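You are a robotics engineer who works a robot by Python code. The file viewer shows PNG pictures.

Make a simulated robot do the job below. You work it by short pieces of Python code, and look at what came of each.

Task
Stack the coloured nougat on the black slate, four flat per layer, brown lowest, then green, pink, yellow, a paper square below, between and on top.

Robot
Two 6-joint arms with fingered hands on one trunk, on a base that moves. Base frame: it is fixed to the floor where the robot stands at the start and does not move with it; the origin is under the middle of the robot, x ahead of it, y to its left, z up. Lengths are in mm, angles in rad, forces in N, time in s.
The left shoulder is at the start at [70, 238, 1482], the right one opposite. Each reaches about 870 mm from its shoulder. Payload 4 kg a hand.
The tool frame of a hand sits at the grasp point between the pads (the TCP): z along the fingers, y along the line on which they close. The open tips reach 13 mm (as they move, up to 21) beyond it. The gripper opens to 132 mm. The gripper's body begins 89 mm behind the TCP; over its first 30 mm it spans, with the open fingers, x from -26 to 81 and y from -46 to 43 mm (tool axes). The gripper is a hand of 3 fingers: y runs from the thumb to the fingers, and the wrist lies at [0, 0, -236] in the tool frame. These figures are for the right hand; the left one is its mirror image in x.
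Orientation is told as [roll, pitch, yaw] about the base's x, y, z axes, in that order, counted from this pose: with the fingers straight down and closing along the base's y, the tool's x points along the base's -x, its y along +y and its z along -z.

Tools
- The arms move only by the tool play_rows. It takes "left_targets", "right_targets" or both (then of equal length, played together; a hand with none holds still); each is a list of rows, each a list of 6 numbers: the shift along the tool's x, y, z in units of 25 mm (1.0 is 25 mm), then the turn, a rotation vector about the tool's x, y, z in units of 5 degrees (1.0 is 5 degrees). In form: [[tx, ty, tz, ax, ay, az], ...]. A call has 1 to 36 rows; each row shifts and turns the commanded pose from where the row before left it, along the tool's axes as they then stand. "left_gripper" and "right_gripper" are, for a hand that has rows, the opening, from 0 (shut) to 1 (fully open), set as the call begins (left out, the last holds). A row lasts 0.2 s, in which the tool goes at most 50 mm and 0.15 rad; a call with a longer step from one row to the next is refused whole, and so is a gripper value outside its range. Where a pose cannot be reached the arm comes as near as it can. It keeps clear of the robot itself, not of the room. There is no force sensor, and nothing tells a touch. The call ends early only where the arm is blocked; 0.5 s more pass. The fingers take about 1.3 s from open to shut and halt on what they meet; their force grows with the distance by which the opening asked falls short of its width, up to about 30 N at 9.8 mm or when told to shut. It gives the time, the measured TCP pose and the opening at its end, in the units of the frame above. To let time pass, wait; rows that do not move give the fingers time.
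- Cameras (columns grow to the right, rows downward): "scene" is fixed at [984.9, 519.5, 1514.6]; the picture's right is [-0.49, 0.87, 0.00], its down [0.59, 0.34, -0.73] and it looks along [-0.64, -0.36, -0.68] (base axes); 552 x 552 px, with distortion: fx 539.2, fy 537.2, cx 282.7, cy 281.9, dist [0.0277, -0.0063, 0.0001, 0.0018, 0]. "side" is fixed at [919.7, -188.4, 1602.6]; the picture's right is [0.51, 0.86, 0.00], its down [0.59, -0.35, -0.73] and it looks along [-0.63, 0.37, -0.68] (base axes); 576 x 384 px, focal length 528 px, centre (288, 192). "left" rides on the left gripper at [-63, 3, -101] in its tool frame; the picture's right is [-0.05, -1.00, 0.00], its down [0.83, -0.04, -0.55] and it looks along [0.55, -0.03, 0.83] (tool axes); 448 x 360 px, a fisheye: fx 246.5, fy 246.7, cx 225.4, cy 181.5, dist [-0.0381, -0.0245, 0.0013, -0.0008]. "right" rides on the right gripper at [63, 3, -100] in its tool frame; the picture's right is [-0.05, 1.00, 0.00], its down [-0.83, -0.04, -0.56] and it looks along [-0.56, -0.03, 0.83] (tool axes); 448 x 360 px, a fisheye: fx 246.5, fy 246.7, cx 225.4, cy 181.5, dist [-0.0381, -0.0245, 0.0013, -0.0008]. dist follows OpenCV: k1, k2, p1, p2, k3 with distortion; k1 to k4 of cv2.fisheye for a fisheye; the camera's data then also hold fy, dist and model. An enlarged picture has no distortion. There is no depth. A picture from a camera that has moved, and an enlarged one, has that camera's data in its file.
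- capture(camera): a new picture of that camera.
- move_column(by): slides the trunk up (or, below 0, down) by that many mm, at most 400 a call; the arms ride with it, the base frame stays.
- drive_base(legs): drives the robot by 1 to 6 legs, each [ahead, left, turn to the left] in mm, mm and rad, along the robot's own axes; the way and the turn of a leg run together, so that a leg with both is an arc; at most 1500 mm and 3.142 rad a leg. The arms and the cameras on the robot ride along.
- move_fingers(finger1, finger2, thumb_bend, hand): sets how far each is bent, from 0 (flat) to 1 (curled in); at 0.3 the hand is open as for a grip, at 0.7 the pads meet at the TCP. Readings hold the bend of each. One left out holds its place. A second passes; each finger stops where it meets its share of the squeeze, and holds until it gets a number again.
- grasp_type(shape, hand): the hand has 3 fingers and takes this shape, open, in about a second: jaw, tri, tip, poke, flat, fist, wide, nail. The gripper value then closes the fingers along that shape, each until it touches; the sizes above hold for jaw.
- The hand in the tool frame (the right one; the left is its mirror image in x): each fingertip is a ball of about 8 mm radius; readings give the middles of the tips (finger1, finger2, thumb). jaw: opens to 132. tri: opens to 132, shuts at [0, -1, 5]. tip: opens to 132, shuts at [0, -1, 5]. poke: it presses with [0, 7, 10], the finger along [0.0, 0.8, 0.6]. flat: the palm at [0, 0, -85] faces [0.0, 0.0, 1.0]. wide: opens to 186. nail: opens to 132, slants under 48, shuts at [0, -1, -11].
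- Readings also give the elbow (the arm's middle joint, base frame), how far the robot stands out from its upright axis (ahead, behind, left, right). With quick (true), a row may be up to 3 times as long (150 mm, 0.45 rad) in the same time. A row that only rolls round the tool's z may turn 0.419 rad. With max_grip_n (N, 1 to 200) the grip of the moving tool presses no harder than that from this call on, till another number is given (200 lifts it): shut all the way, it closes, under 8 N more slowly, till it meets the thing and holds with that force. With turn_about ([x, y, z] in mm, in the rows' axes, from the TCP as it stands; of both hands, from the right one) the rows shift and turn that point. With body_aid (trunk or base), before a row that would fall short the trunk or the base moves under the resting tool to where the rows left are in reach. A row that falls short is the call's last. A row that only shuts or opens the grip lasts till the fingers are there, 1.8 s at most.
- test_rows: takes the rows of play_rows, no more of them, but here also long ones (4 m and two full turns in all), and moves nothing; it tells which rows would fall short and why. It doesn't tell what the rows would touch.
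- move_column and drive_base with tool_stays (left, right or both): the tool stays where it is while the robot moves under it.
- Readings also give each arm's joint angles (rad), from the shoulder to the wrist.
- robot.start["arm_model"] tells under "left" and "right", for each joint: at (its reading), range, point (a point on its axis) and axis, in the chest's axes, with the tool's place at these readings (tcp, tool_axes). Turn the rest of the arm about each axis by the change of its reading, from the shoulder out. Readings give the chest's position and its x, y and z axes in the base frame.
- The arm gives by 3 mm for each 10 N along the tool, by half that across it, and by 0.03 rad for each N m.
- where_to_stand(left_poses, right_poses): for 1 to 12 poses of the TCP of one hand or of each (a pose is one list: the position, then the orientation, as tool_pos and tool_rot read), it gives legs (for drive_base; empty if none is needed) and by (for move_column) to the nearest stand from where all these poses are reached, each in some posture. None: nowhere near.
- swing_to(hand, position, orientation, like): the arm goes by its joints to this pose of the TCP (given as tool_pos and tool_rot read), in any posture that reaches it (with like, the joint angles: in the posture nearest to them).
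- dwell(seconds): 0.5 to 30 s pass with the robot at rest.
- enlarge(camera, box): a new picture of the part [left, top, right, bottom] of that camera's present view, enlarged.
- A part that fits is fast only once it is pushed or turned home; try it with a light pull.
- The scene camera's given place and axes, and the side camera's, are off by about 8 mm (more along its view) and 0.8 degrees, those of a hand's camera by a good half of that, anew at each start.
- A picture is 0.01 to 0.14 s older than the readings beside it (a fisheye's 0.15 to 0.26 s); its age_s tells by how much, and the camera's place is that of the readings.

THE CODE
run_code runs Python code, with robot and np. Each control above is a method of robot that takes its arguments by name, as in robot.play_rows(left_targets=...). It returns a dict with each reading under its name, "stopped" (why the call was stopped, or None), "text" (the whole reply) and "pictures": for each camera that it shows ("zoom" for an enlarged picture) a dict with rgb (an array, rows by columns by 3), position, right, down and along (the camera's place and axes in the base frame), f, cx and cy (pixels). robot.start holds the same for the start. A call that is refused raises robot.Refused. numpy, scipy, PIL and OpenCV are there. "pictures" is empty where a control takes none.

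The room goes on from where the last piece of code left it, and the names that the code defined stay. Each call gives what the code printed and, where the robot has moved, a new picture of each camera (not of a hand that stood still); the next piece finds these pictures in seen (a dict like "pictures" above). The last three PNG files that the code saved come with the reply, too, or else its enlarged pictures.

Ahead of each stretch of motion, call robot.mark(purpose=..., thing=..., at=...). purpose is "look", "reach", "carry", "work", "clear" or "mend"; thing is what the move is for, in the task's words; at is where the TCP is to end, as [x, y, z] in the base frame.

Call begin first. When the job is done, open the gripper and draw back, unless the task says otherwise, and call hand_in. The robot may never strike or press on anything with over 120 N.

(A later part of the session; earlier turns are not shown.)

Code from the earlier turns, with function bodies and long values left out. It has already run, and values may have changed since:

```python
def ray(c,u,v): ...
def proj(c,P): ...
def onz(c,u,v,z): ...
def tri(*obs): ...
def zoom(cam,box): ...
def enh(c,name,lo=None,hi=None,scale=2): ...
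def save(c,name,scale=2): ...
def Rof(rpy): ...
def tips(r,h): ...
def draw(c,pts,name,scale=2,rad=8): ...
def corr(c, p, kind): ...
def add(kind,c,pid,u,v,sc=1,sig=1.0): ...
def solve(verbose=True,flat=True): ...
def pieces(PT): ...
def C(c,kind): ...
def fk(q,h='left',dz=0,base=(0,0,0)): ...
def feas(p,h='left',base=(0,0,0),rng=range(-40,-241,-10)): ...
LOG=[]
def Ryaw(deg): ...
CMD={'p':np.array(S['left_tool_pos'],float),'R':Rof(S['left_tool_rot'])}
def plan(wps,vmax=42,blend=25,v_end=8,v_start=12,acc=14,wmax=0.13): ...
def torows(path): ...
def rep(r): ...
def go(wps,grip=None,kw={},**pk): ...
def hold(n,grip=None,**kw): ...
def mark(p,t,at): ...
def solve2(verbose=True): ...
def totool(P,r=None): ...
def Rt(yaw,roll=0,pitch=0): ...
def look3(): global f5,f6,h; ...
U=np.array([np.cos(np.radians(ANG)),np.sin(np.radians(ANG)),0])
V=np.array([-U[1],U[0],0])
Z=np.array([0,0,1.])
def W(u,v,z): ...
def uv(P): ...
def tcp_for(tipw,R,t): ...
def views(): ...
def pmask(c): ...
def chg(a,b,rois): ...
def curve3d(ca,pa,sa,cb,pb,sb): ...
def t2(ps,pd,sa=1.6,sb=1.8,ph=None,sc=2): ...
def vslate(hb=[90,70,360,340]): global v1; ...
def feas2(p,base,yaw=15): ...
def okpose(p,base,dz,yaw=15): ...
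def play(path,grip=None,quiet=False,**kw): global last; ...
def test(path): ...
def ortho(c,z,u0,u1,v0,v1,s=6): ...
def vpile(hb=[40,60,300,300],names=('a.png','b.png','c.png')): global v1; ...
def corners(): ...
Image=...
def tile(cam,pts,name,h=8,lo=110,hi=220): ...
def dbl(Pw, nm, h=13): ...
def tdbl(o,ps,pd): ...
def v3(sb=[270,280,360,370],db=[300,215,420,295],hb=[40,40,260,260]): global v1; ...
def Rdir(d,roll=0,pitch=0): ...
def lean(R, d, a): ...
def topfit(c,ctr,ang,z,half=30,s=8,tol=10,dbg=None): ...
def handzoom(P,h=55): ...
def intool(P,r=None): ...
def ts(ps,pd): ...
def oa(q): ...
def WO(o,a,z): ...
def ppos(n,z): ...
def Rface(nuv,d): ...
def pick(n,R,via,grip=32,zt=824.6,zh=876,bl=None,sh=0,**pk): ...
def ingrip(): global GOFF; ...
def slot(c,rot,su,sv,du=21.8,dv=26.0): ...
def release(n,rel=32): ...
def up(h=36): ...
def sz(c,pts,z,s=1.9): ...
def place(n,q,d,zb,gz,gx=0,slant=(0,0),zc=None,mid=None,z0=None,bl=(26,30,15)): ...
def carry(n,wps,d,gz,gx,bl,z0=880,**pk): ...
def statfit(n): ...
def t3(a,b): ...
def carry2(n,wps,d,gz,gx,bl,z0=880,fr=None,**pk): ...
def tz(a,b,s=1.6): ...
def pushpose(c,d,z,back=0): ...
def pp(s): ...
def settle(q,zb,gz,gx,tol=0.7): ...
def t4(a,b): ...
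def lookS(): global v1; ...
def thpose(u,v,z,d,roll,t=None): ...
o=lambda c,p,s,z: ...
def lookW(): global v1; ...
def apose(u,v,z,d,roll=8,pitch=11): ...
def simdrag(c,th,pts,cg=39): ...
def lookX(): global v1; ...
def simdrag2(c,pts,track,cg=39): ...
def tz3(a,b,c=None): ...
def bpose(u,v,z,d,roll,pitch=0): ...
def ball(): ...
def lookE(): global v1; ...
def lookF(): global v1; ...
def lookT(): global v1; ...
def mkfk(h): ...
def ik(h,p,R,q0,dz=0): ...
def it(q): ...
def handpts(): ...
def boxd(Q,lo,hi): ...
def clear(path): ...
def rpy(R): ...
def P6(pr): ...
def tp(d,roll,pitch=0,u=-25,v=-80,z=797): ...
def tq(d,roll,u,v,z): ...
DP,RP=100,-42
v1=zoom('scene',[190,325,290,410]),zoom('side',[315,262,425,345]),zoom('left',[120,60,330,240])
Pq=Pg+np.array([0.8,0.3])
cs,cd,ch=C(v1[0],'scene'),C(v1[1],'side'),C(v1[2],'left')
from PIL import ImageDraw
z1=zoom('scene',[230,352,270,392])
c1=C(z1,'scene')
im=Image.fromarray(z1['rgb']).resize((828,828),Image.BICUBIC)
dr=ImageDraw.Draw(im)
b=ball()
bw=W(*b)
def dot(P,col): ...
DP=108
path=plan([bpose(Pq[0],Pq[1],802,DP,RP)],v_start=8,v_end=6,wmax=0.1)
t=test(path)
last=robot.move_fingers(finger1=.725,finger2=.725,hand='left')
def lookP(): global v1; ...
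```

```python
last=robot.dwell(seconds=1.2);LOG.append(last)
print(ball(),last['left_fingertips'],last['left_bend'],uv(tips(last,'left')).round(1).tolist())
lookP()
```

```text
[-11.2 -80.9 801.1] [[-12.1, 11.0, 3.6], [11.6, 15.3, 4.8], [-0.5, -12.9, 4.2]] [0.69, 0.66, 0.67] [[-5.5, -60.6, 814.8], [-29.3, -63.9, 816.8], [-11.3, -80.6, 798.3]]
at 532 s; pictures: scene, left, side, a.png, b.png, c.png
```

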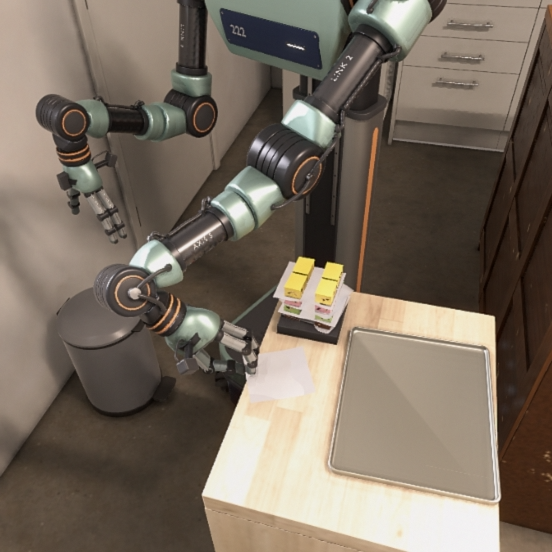

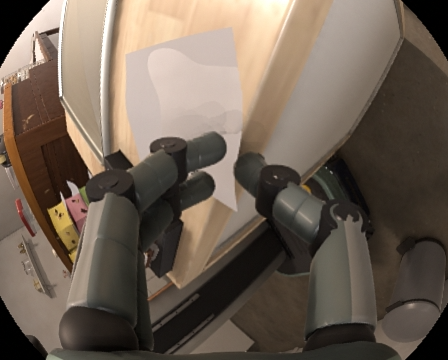

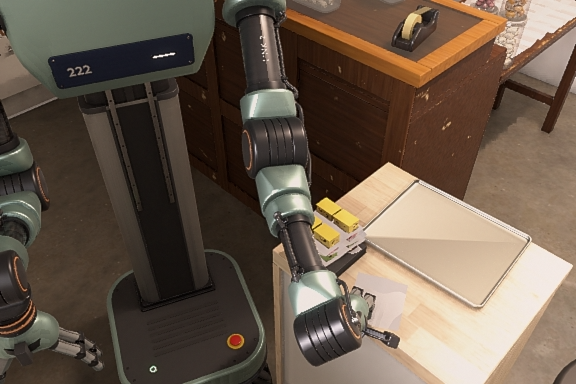

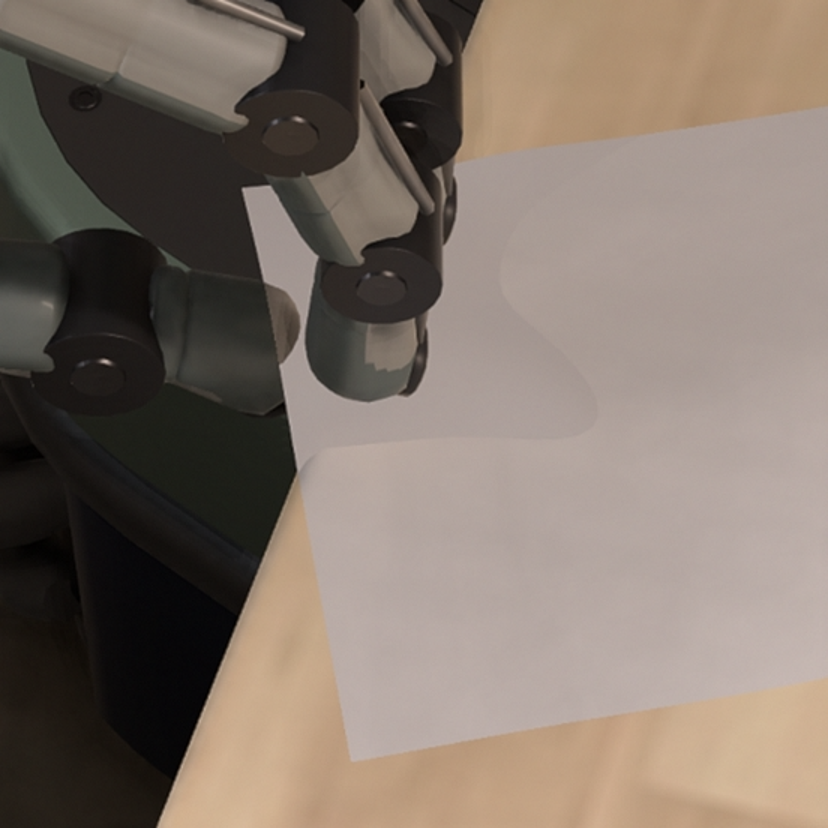

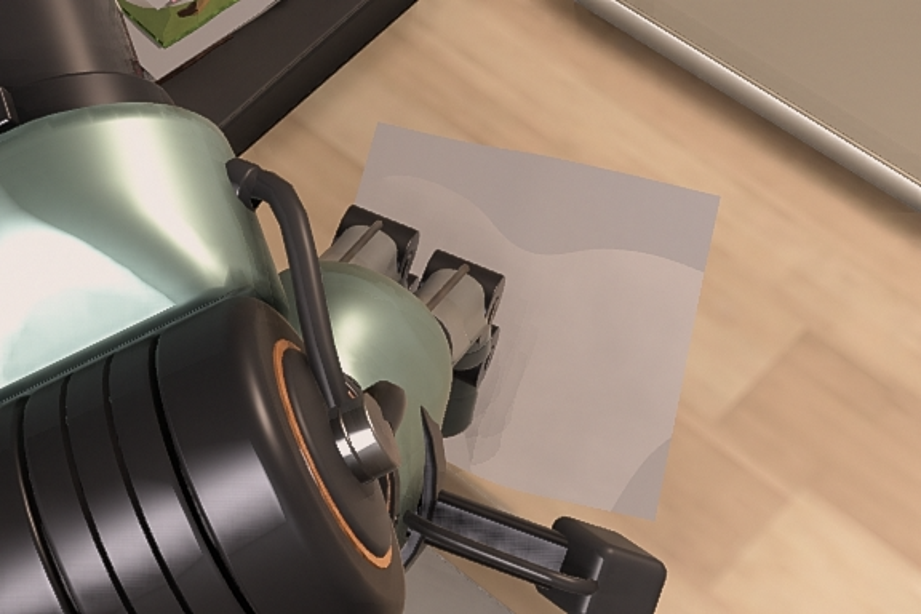

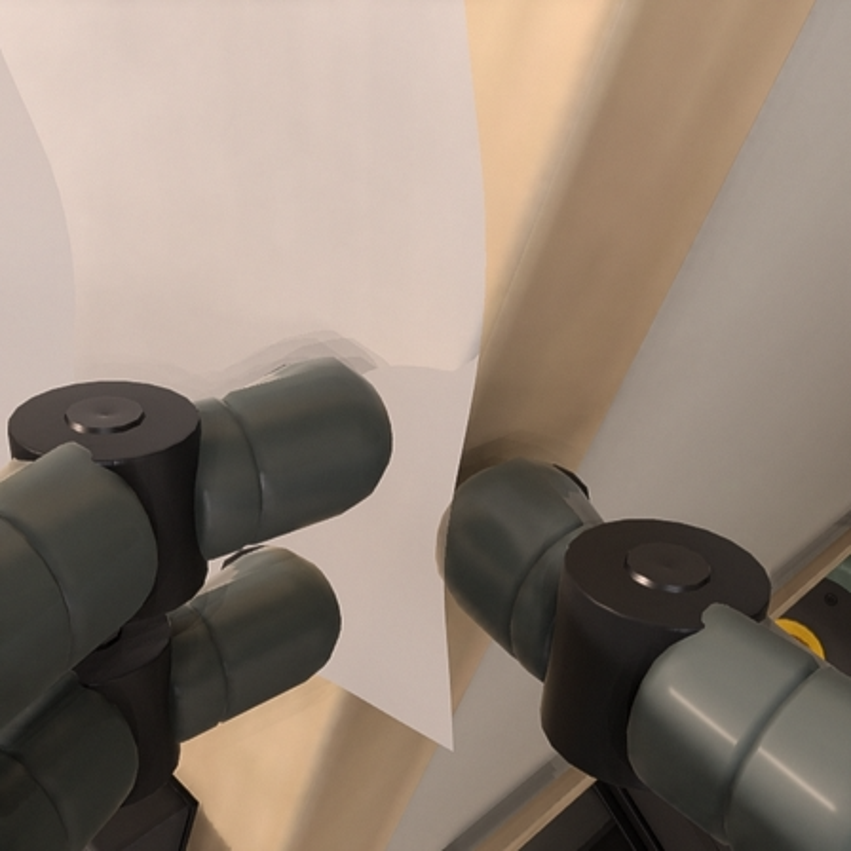

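```python
r=robot.capture(camera='scene');print({k:r[k] for k in r if k in ('time_s','left_fingertips','left_bend','left_tool_pos')})
lookP()
```

```text
{}
at 533 s; pictures: a.png, b.png, c.png
```

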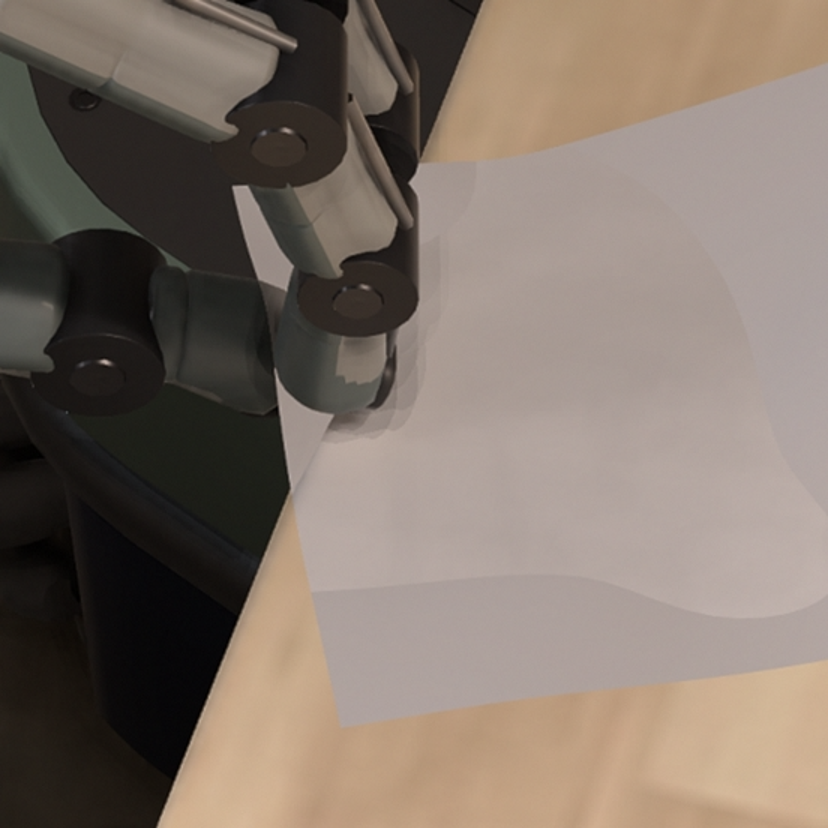

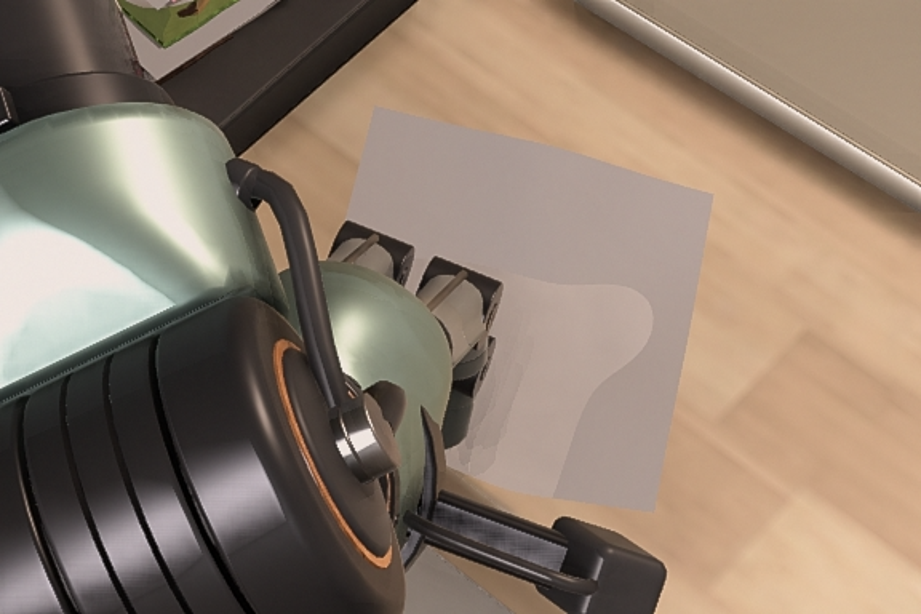

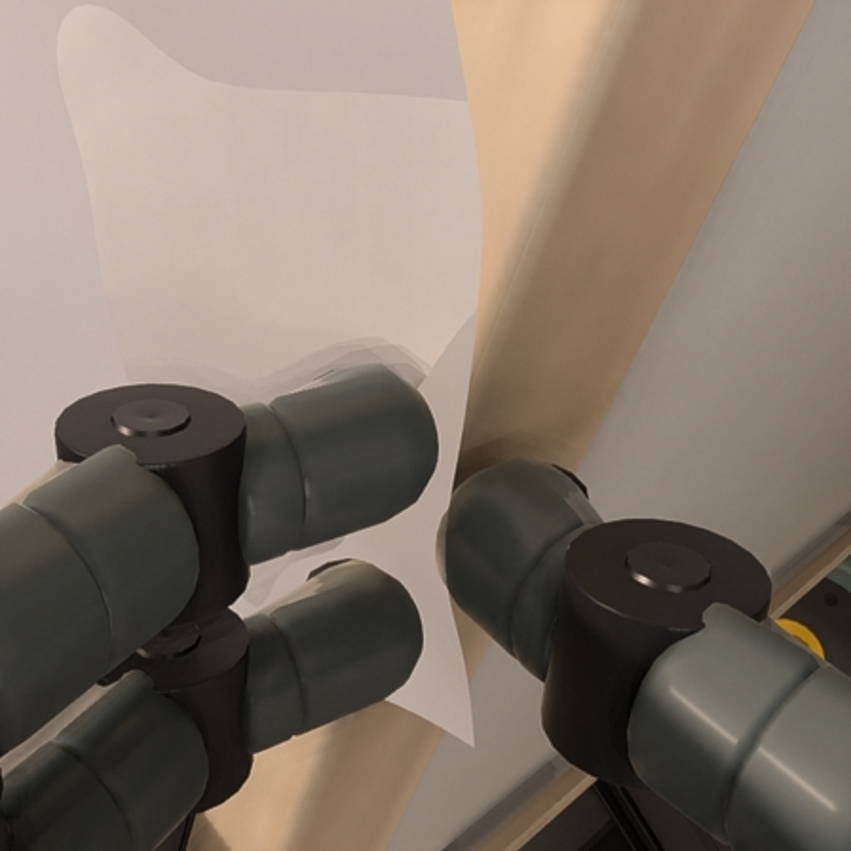

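```python
mark('mend','paper square',bpose(Pq[0],Pq[1],800,DP,RP)[0])
last=robot.move_fingers(finger1=.61,finger2=.61,hand='left');LOG.append(last)
print(ball(),last['left_fingertips'],last['left_bend'],uv(tips(last,'left')).round(1).tolist())
lookP()
```

```text
[-11.2 -80.9 801.1] [[-12.5, 18.7, 5.1], [12.4, 19.8, 4.8], [-0.5, -12.9, 4.2]] [0.64, 0.64, 0.68] [[-7.1, -54.0, 818.8], [-31.0, -61.0, 819.8], [-11.3, -80.6, 798.3]]
at 534 s; pictures: scene, left, side, a.png, b.png, c.png
```

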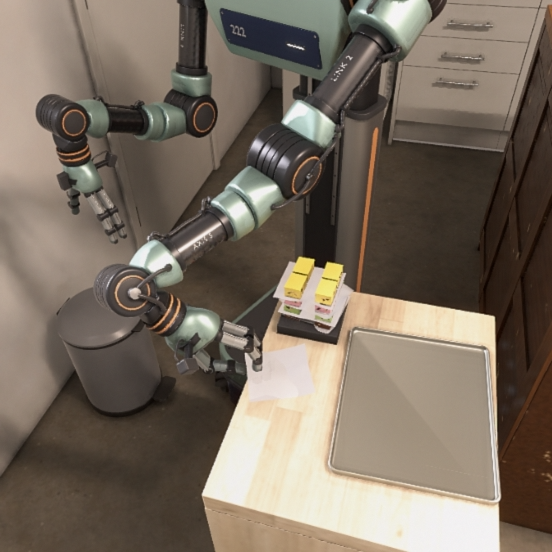

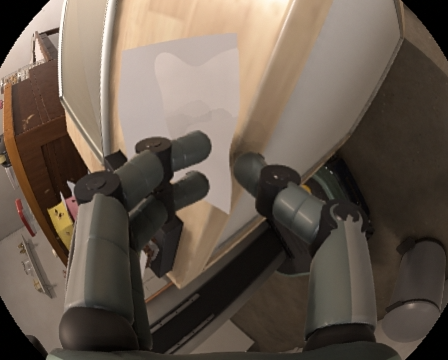

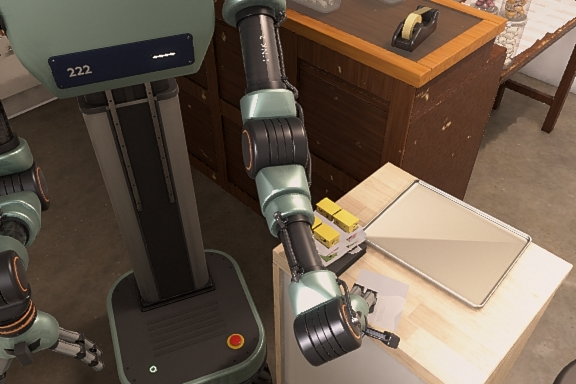

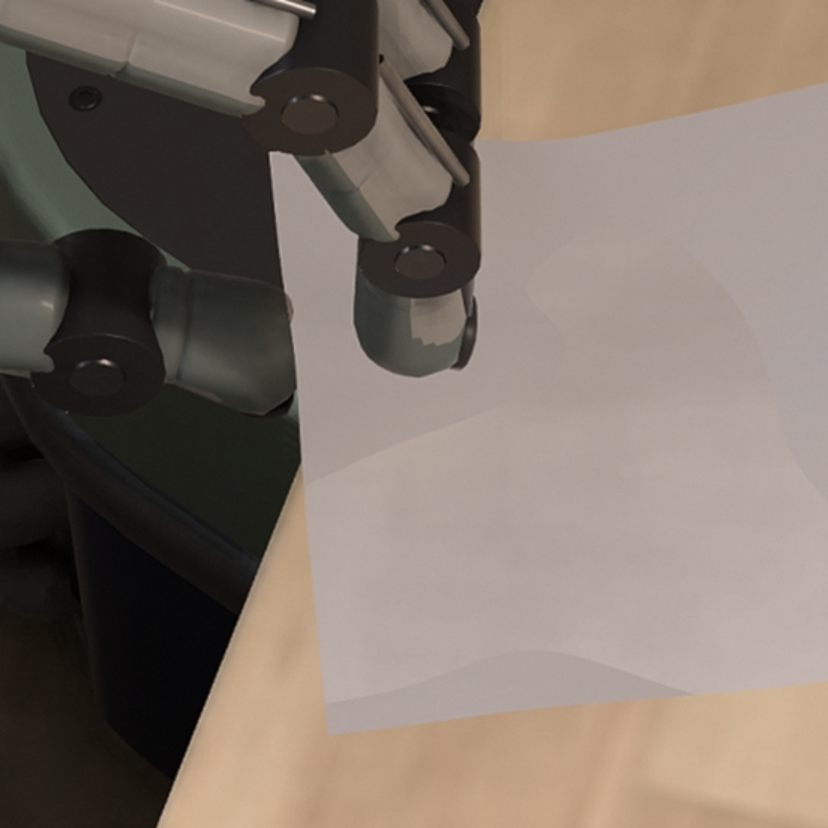

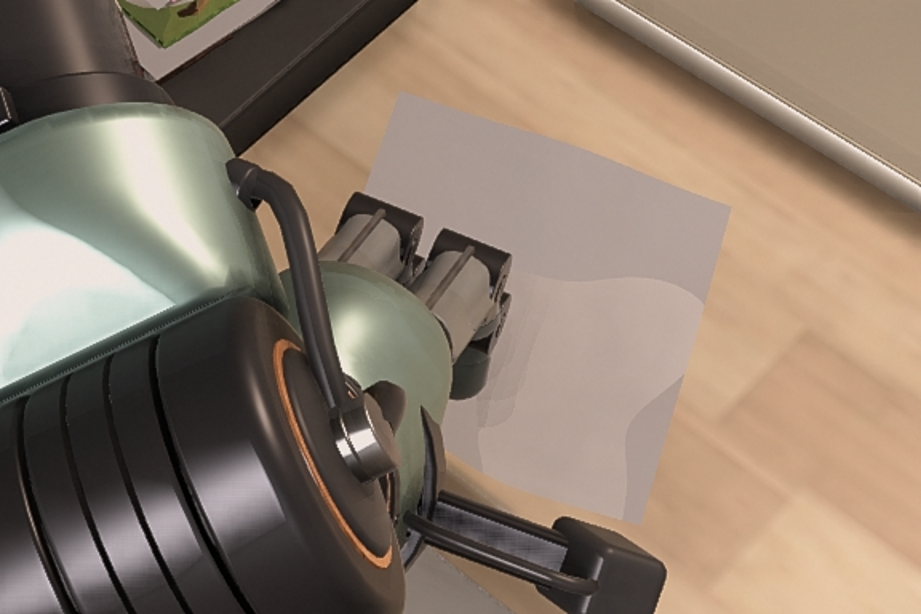

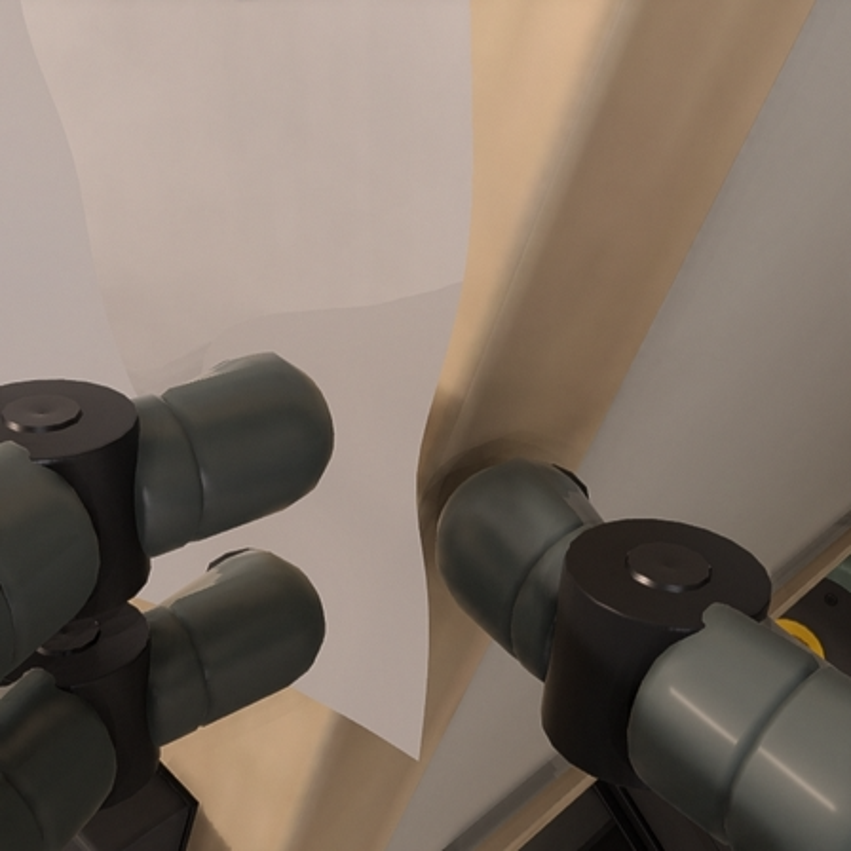

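```python
v1=zoom('scene',[228,335,323,420]),zoom('side',[325,255,425,345]),zoom('left',[100,20,320,230])
save(v1[0],'a.png',1.5);save(v1[1],'b.png',1.6);save(v1[2],'c.png',1.9)
```

```text
at 534 s; pictures: a.png, b.png, c.png
```

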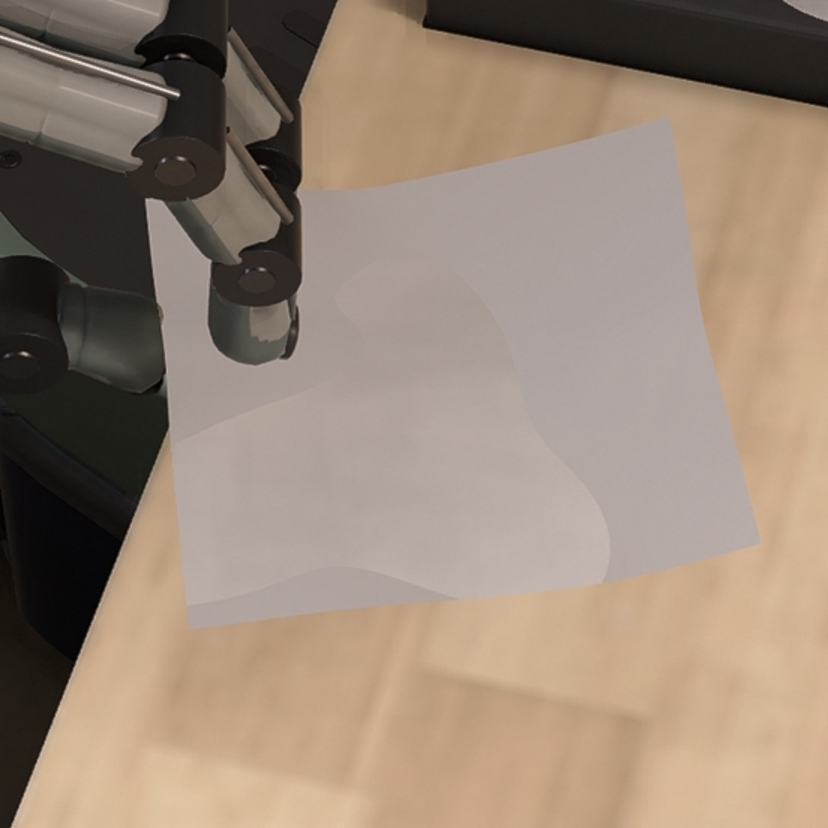

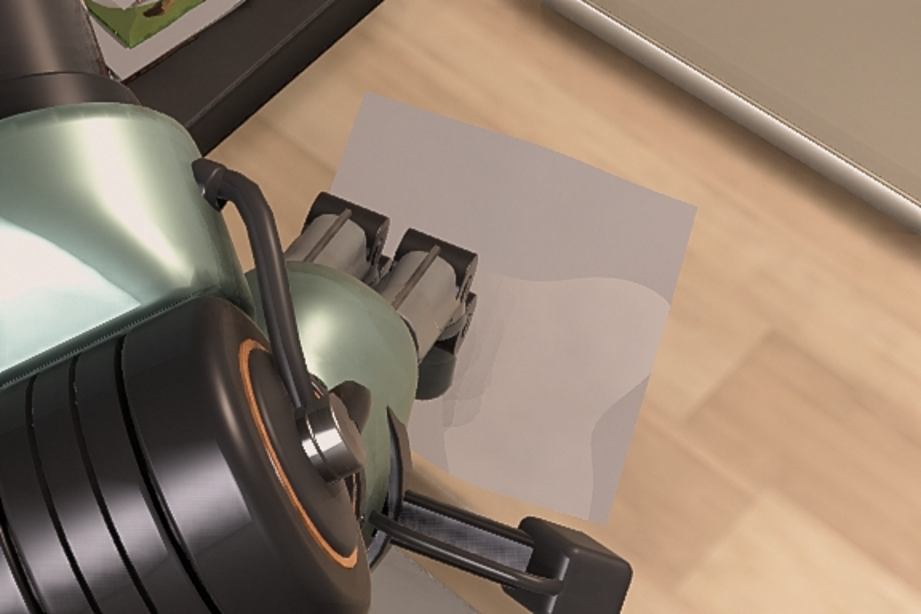

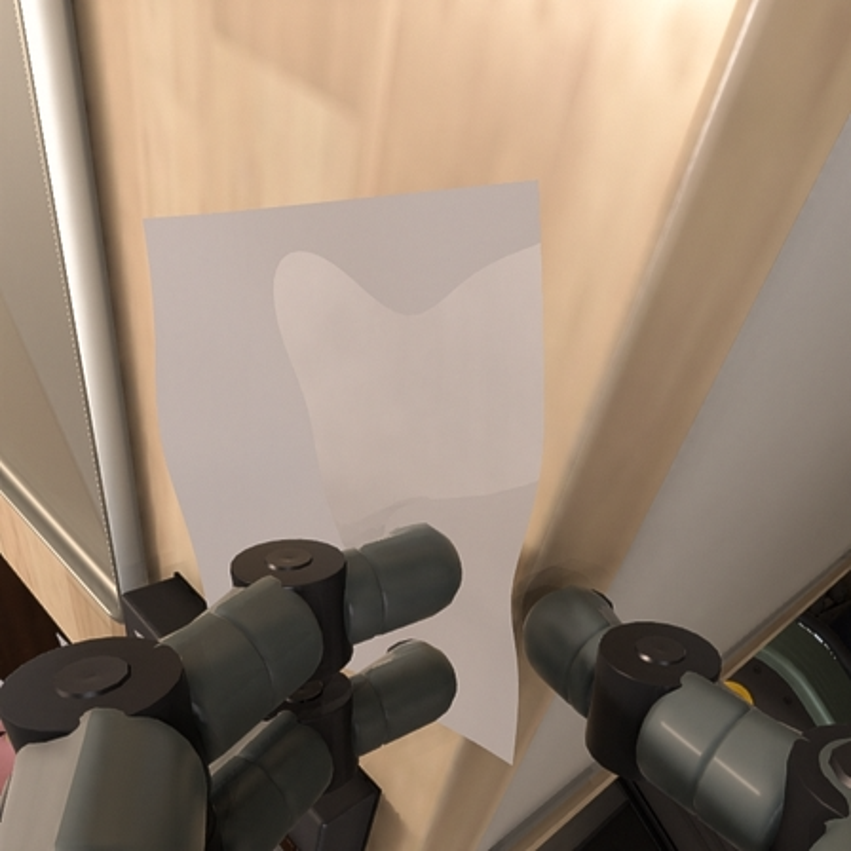

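```python
cs,cd,ch=C(v1[0],'scene'),C(v1[1],'side'),C(v1[2],'left')
N2=t3((668,116),(364,93));I2=t3((760,544),(697,207));F2=t3((189,629),(606,524))
print('with hand');t2((760,544),(697,207),1.5,1.6,(144,218),1.9);t2((189,629),(606,524),1.5,1.6,(539,180),1.9)
curve3d(cs,[(146,200),(154,260),(160,315),(166,380),(171,440),(178,520)],1.5,ch,[(512,766),(518,720),(515,660),(511,610),(520,555),(538,485),(545,420),(544,300),(539,180)],1.9)
```

```text
[-77.9   4.4 817.7] [np.float64(0.2), np.float64(0.2)]
[  7.1  42.1 810.1] [np.float64(0.0), np.float64(0.0)]
[ 46.3 -51.1 805.1] [np.float64(0.1), np.float64(0.1)]
with hand
[  7.   42.4 808.4] [np.float64(1.0), np.float64(0.9), np.float64(1.5)]
[ 46.4 -51.5 803.8] [np.float64(0.7), np.float64(1.1), np.float64(1.7)]
(146, 200) [512. 766.] [-40.3 -87.5 808.1] 0.7
(154, 260) [517.7 714.2] [-29.6 -82.8 805.7] 0.1
(160, 315) [514.3 651.6] [-17.  -77.4 806.4] 0.0
(166, 380) [516.7 574.9] [ -3.6 -71.9 805.6] 0.0
(171, 440) [532.3 507.2] [  6.3 -67.9 801.8] 0.0
(178, 520) [544.9 404.7] [ 20.8 -62.  798.9] 0.1
at 534 s; pictures: none, as the robot has not moved
```

```python
ed=np.array([np.cos(np.radians(DP)),np.sin(np.radians(DP))]);ED=ed[0]*U+ed[1]*V;R=CMD['R']
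p0=CMD['p'].copy()
path=plan([(p0-Z*10,R)],v_start=6,v_end=3);assert 'every row' in test(path)
play(path,quiet=True)
T=uv(tips(last,'left'));print(ball(),last['left_fingertips'],T.round(1).tolist())
dz=809.6-T[0,2];print(dz);dz=float(np.clip(dz,-4,1))
path=plan([(CMD['p']+Z*dz,R),(CMD['p']+Z*dz-ED*13,R)],blend=[1],vmax=5,v_start=3,v_end=3)
path=[(CMD['p']+Z*dz,R)]+[(CMD['p']+Z*dz-ED*s,R) for s in (3,7,11,13.5)]
assert 'every row' in test(path)
play(path,quiet=True)
T=uv(tips(last,'left'));print(ball(),last['left_fingertips'],T.round(1).tolist())
def lookQ():
    global v1
    v1=zoom('scene',[222,335,317,420]),zoom('side',[325,255,425,345]),zoom('left',[100,20,320,230])
    save(v1[0],'a.png',1.5);save(v1[1],'b.png',1.6);save(v1[2],'c.png',1.9)
lookQ()
```

```text
[-12.  -82.8 792.7] [[-11.9, 23.2, 5.1], [12.5, 23.0, 5.0], [-0.5, -12.9, 4.2]] [[-9.6, -53.0, 813.4], [-32.8, -60.6, 813.4], [-12.1, -82.6, 789.9]]
-3.8091772613199737
[ -8.9 -95.6 788.3] [[-11.9, 23.2, 5.1], [12.5, 23.0, 5.0], [-0.5, -12.9, 4.2]] [[-6.3, -65.7, 809.0], [-29.5, -73.2, 809.0], [-9.0, -95.3, 785.6]]
at 537 s; pictures: scene, left, side, a.png, b.png, c.png
```

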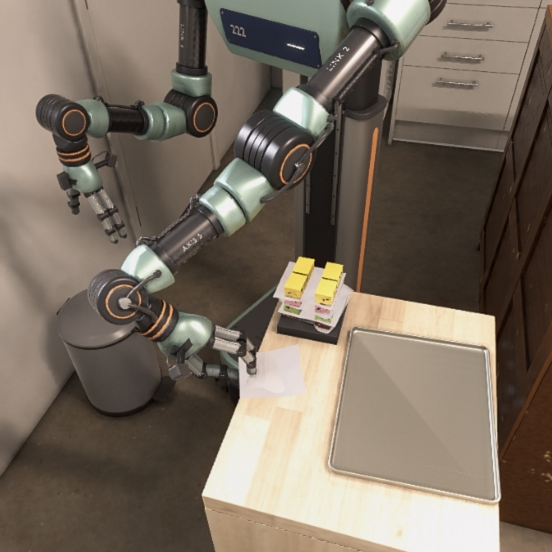

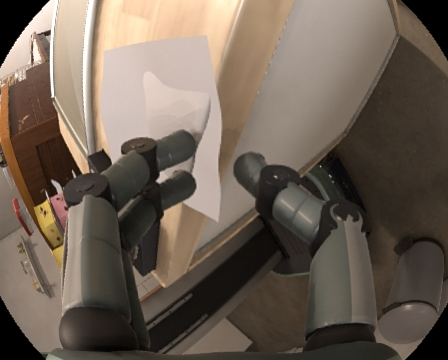

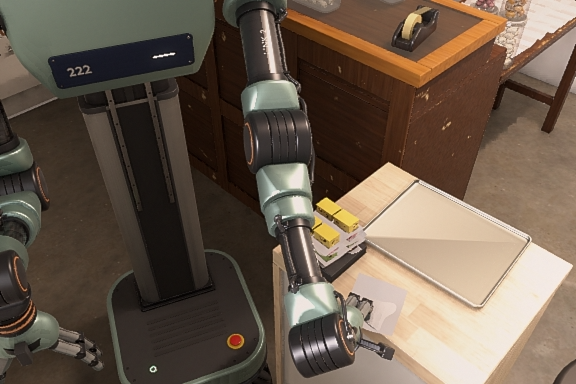

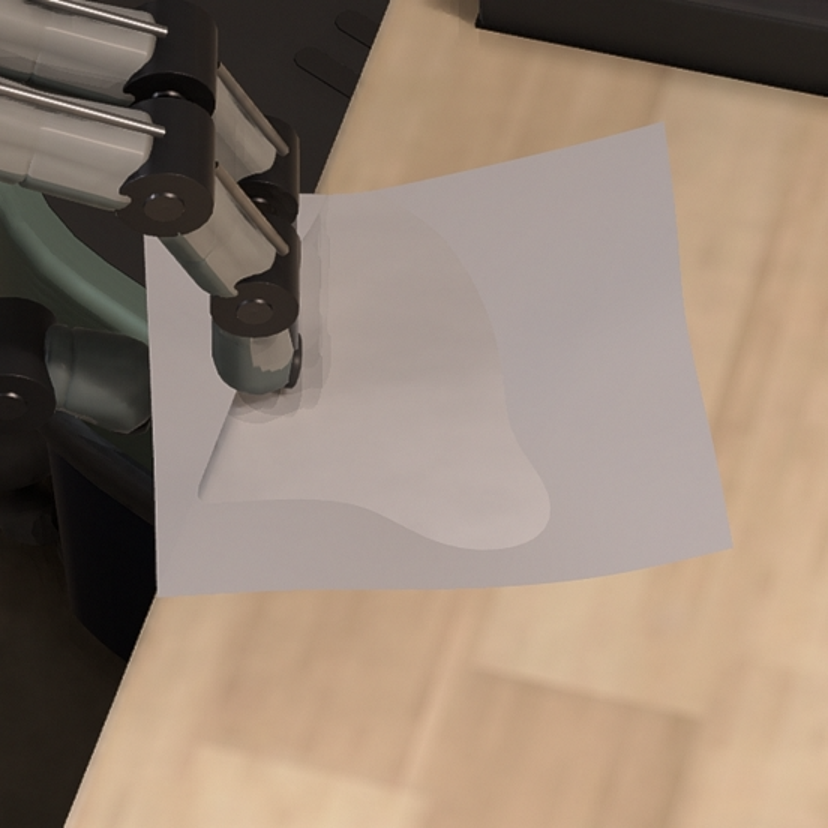

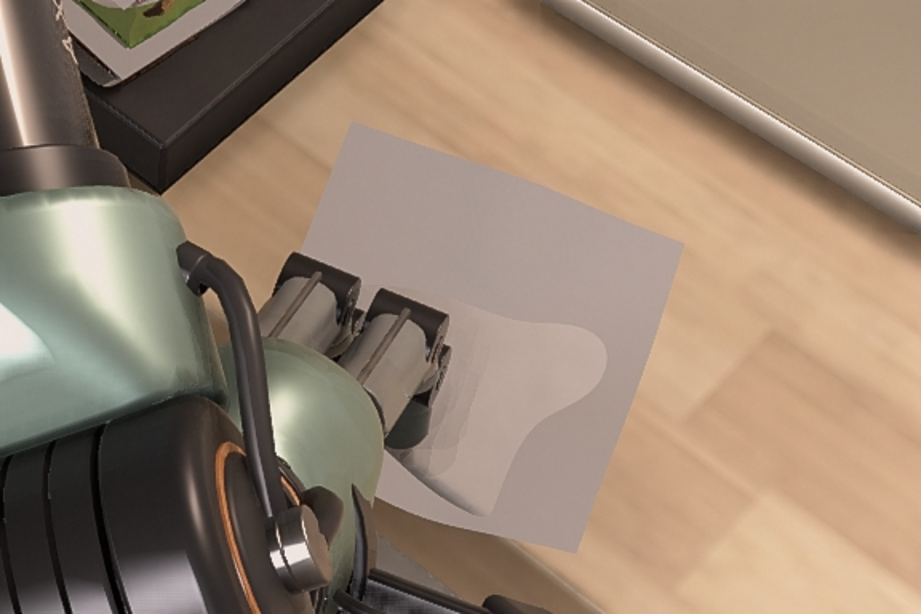

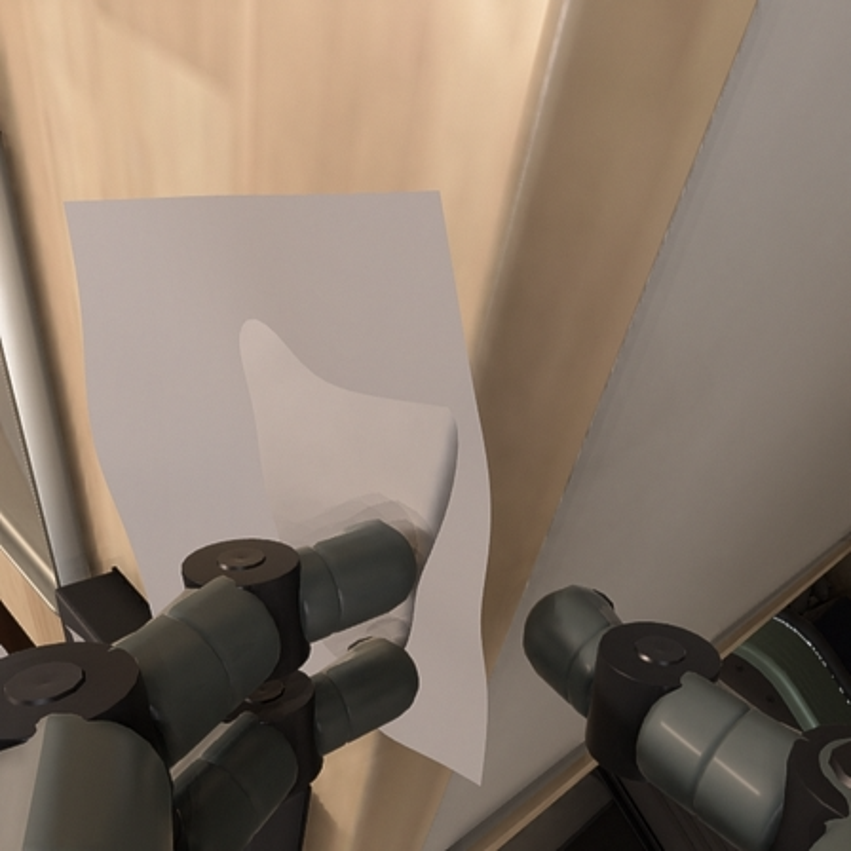

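```python
cs,cd,ch=C(v1[0],'scene'),C(v1[1],'side'),C(v1[2],'left')
N2=t3((665,123),(351,122));I2=t3((733,548),(684,243));F2=t3((157,597),(576,553))
curve3d(cs,[(144,237),(147,300),(150,360),(152,420),(154,480),(156,540)],1.5,ch,[(481,787),(488,730),(486,680),(481,620),(488,550),(491,490),(482,420),(468,350),(440,191)],1.9)
curve3d(cd,[(378,498),(420,513),(470,526),(520,538)],1.6,cs,[(144,237),(150,360),(154,480),(157,597)],1.5)
```

```text
[-74.3  -5.4 817. ] [np.float64(0.2), np.float64(0.2)]
[ 12.1  29.  811.2] [np.float64(0.2), np.float64(0.2)]
[ 47.3 -66.1 810.3] [np.float64(0.0), np.float64(0.0)]
(144, 237) [484.2 761.1] [-34.8 -97.3 801.8] 0.1
(147, 300) [486.5 693. ] [-21.  -92.  801.1] 0.0
(150, 360) [481.  620.2] [ -7.1 -86.6 802.1] 0.0
(152, 420) [488.2 546. ] [  4.6 -82.4 800.5] 0.0
(154, 480) [486.9 457.9] [ 17.4 -77.6 800.8] 0.0
(156, 540) [466.2 339.9] [ 32.3 -71.9 804.7] 0.0
(378, 498) [151.1 392.9] [  0.1 -83.9 802.4] 0.0
(420, 513) [152.7 439.9] [ 10.4 -80.1 802.8] 0.0
(470, 526) [154.3 490.2] [ 22.4 -75.5 805.1] 0.0
(520, 538) [155.5 538.3] [ 34.1 -71.1 808. ] 0.0
at 537 s; pictures: none, as the robot has not moved
```

```python
b=ball();TB=np.array([-0.5,-11.3,2.0]);bc=uv(CMD['p']+CMD['R']@TB);print(b,bc,last['chest position'],last['left_joint angles'])
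Pq=np.array([-14.0,-79.6])
for RP2 in (-47,-46,-45):
    wp=[bpose(bc[0],bc[1],789.5+(bc[2]-b[2])*0.5,DP,RP2),bpose(*(Pq-0.5*ed),789.5,DP,RP2),bpose(*Pq,805,DP,RP2)]
    p1=plan(wp[:1],v_start=8,v_end=8,wmax=0.1);sv=dict(CMD);CMD['p'],CMD['R']=wp[0]
    p2=plan(wp[1:],blend=[5],vmax=10,v_start=6,v_end=4);CMD.update(sv)
    path=p1+p2;print(RP2,len(p1),len(p2),test(path).split('\n')[0][:200])
    q=np.array(last['left_joint angles']);cp=np.array(last['chest position'])
    print([ (round(float(x[0][3]),2),round(float(x[0][5]),2),round(x[1],1)) for x in [ik('left',p,R_,q) for p,R_ in wp]])
```

```text
[ -8.9 -95.6 788.3] [ -7.5 -94.6 788.7] [-5.8, -0.3, 1266.8] [0.876, -0.159, 0.0, 0.417, -0.569, -1.869, 2.438]
-47 3 4 every row is in reach
[(0.19, -1.81, np.float64(10.6)), (0.19, -1.82, np.float64(3.0)), (0.38, -1.93, np.float64(0.0))]
-46 3 4 every row is in reach
[(0.19, -1.8, np.float64(8.4)), (0.19, -1.81, np.float64(0.7)), (0.47, -1.95, np.float64(0.0))]
-45 2 4 every row is in reach
[(0.19, -1.8, np.float64(6.1)), (0.36, -1.87, np.float64(0.0)), (0.54, -1.97, np.float64(0.0))]
at 537 s; pictures: scene, side
```

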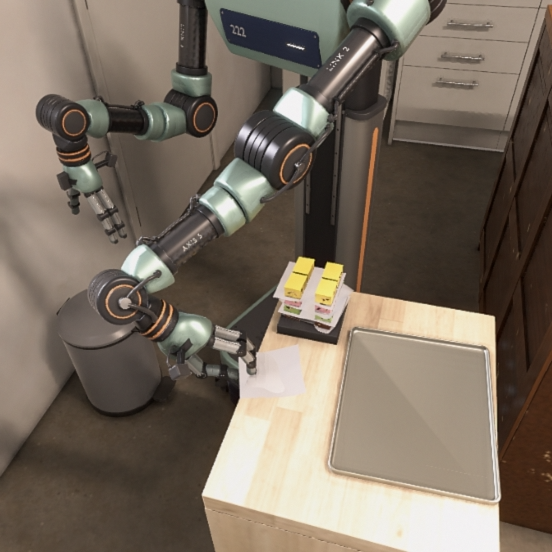

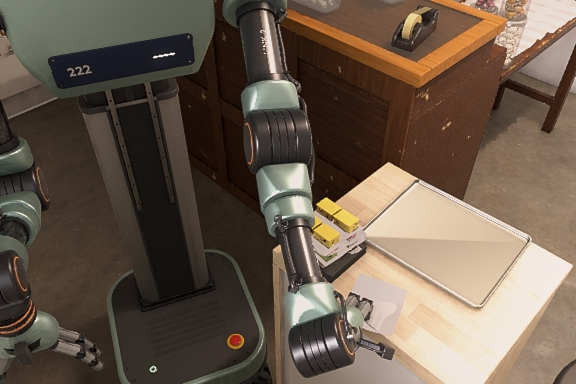

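```python
last=robot.move_fingers(finger1=.575,finger2=.575,hand='left');LOG.append(last)
print(ball(),uv(tips(last,'left')).round(1).tolist())
Pq=np.array([-14.0,-79.3])
wp=[bpose(*(Pq-0.3*ed),788.3,DP,RP),bpose(*Pq,804.5,DP,RP)]
path=plan(wp,blend=[4],vmax=10,v_start=6,v_end=4);t=test(path);print(len(path),t.split('\n')[0]);assert 'every row' in t
mark('reach','paper square',wp[-1][0])
play(path,quiet=True);print(ball(),last['left_fingertips'])
lookP()
```

```text
[ -8.6 -95.8 788.6] [[-7.2, -62.1, 812.9], [-30.9, -68.6, 813.9], [-8.7, -95.5, 785.9]]
4 every row is in reach
[-15.4 -79.6 802.2] [[-12.0, 28.6, 5.0], [12.6, 29.9, 5.0], [-0.5, -12.9, 4.2]]
at 540 s; pictures: scene, left, side, a.png, b.png, c.png
```

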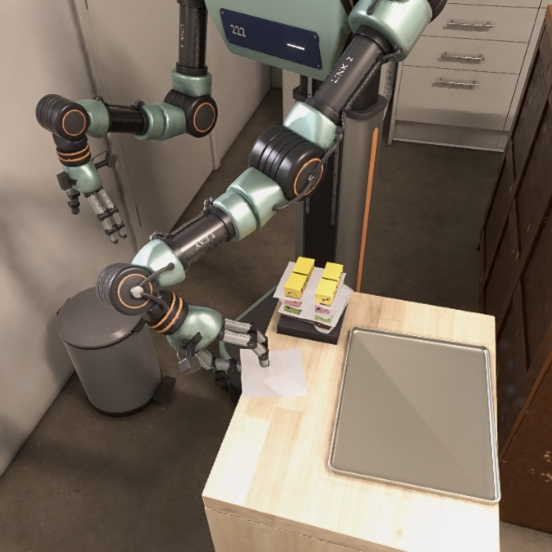

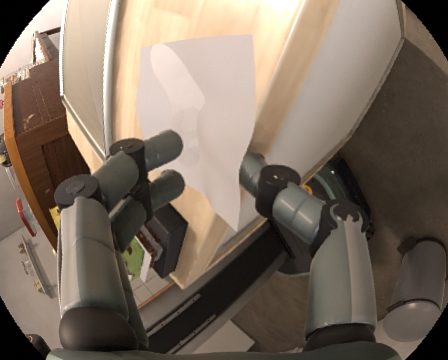

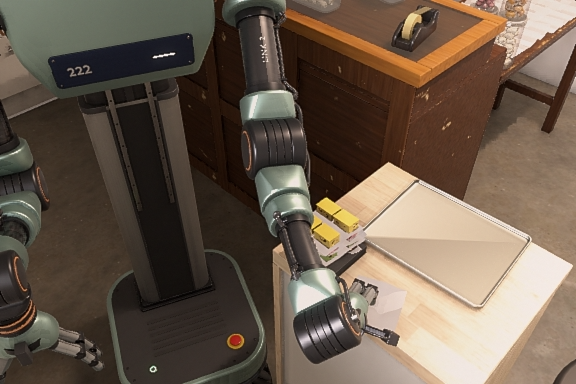

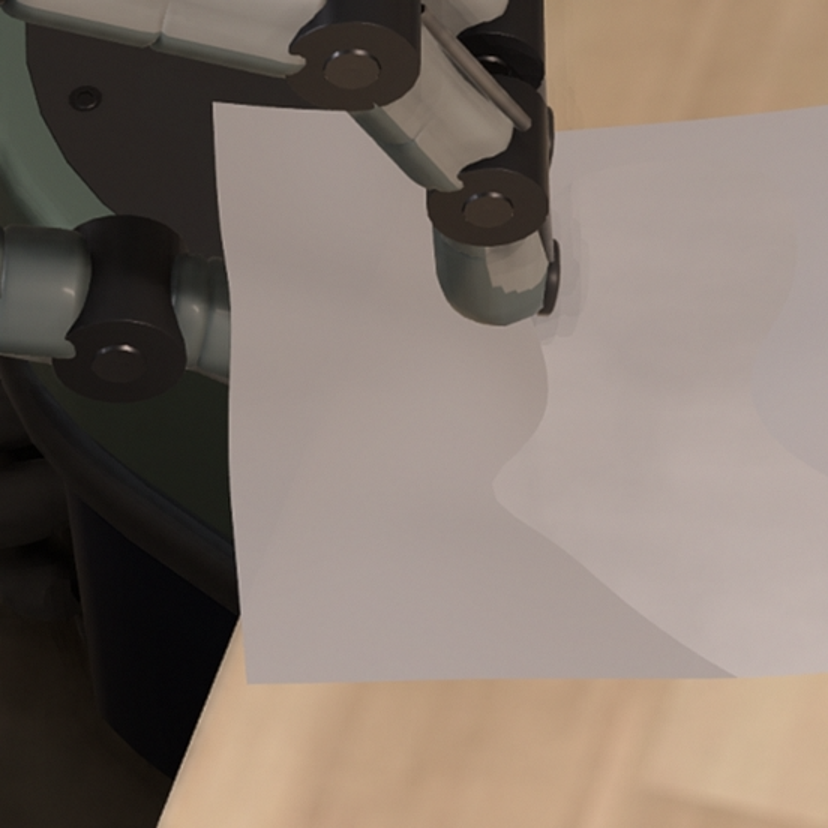

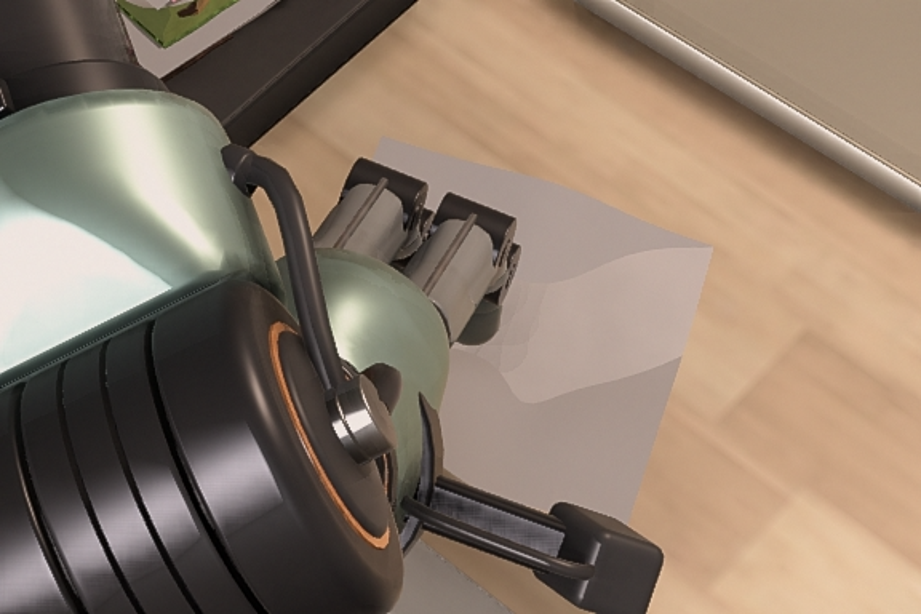

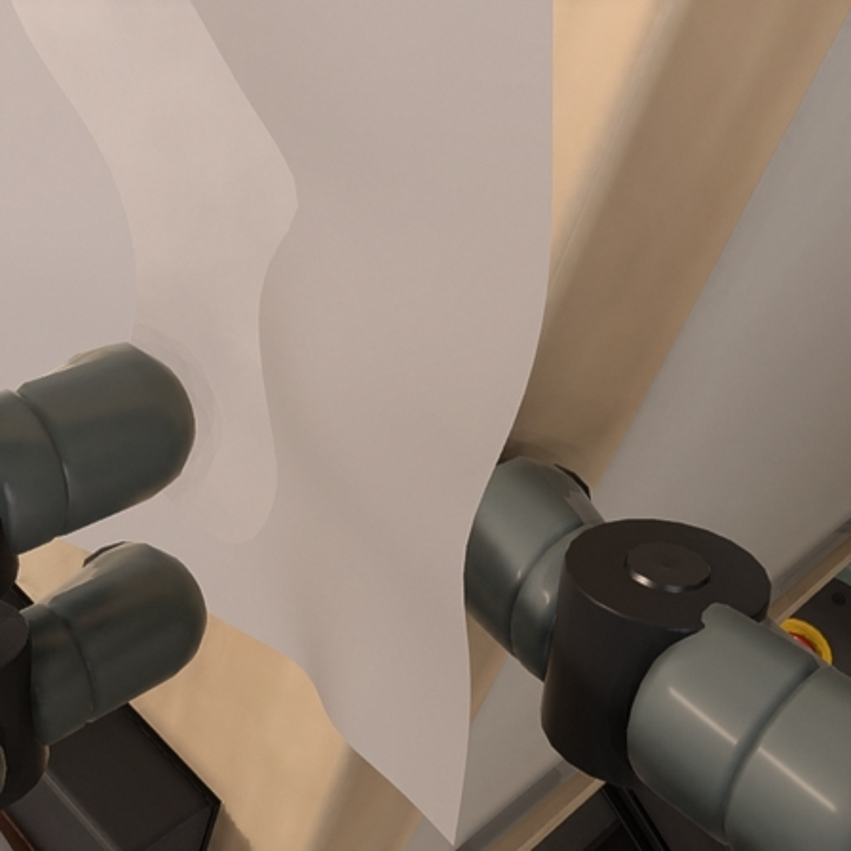

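```python
print(last['left_joint angles'],last['chest position'])
last=robot.move_fingers(finger1=.755,finger2=.755,hand='left');LOG.append(last)
print(last['time_s'],last['left_fingertips'])
last=robot.move_column(by=7);LOG.append(last);CMD['p']=CMD['p']+Z*7
print(last['time_s'],ball(),last['left_fingertips'])
if max(last['left_fingertips'][0][1],last['left_fingertips'][1][1])>1.5:
    last=robot.dwell(seconds=0.7);LOG.append(last)
print(last['time_s'],ball(),last['left_fingertips'],last['left_gripper_width'])
lookQ()
```

```text
[0.744, -0.148, 0.0, 0.71, -0.621, -1.993, 2.325] [-5.8, -0.3, 1266.8]
541.6 [[-12.1, 12.9, 3.3], [12.6, 12.9, 2.6], [-0.5, -12.9, 4.2]]
542.5 [-12.9 -78.2 810.3] [[-12.1, 1.1, -1.1], [12.4, 1.3, -0.3], [-0.5, -12.9, 4.2]]
542.5 [-12.9 -78.2 810.3] [[-12.1, 1.1, -1.1], [12.4, 1.3, -0.3], [-0.5, -12.9, 4.2]] 3.5
at 543 s; pictures: scene, right, left, side, a.png, b.png, c.png
```

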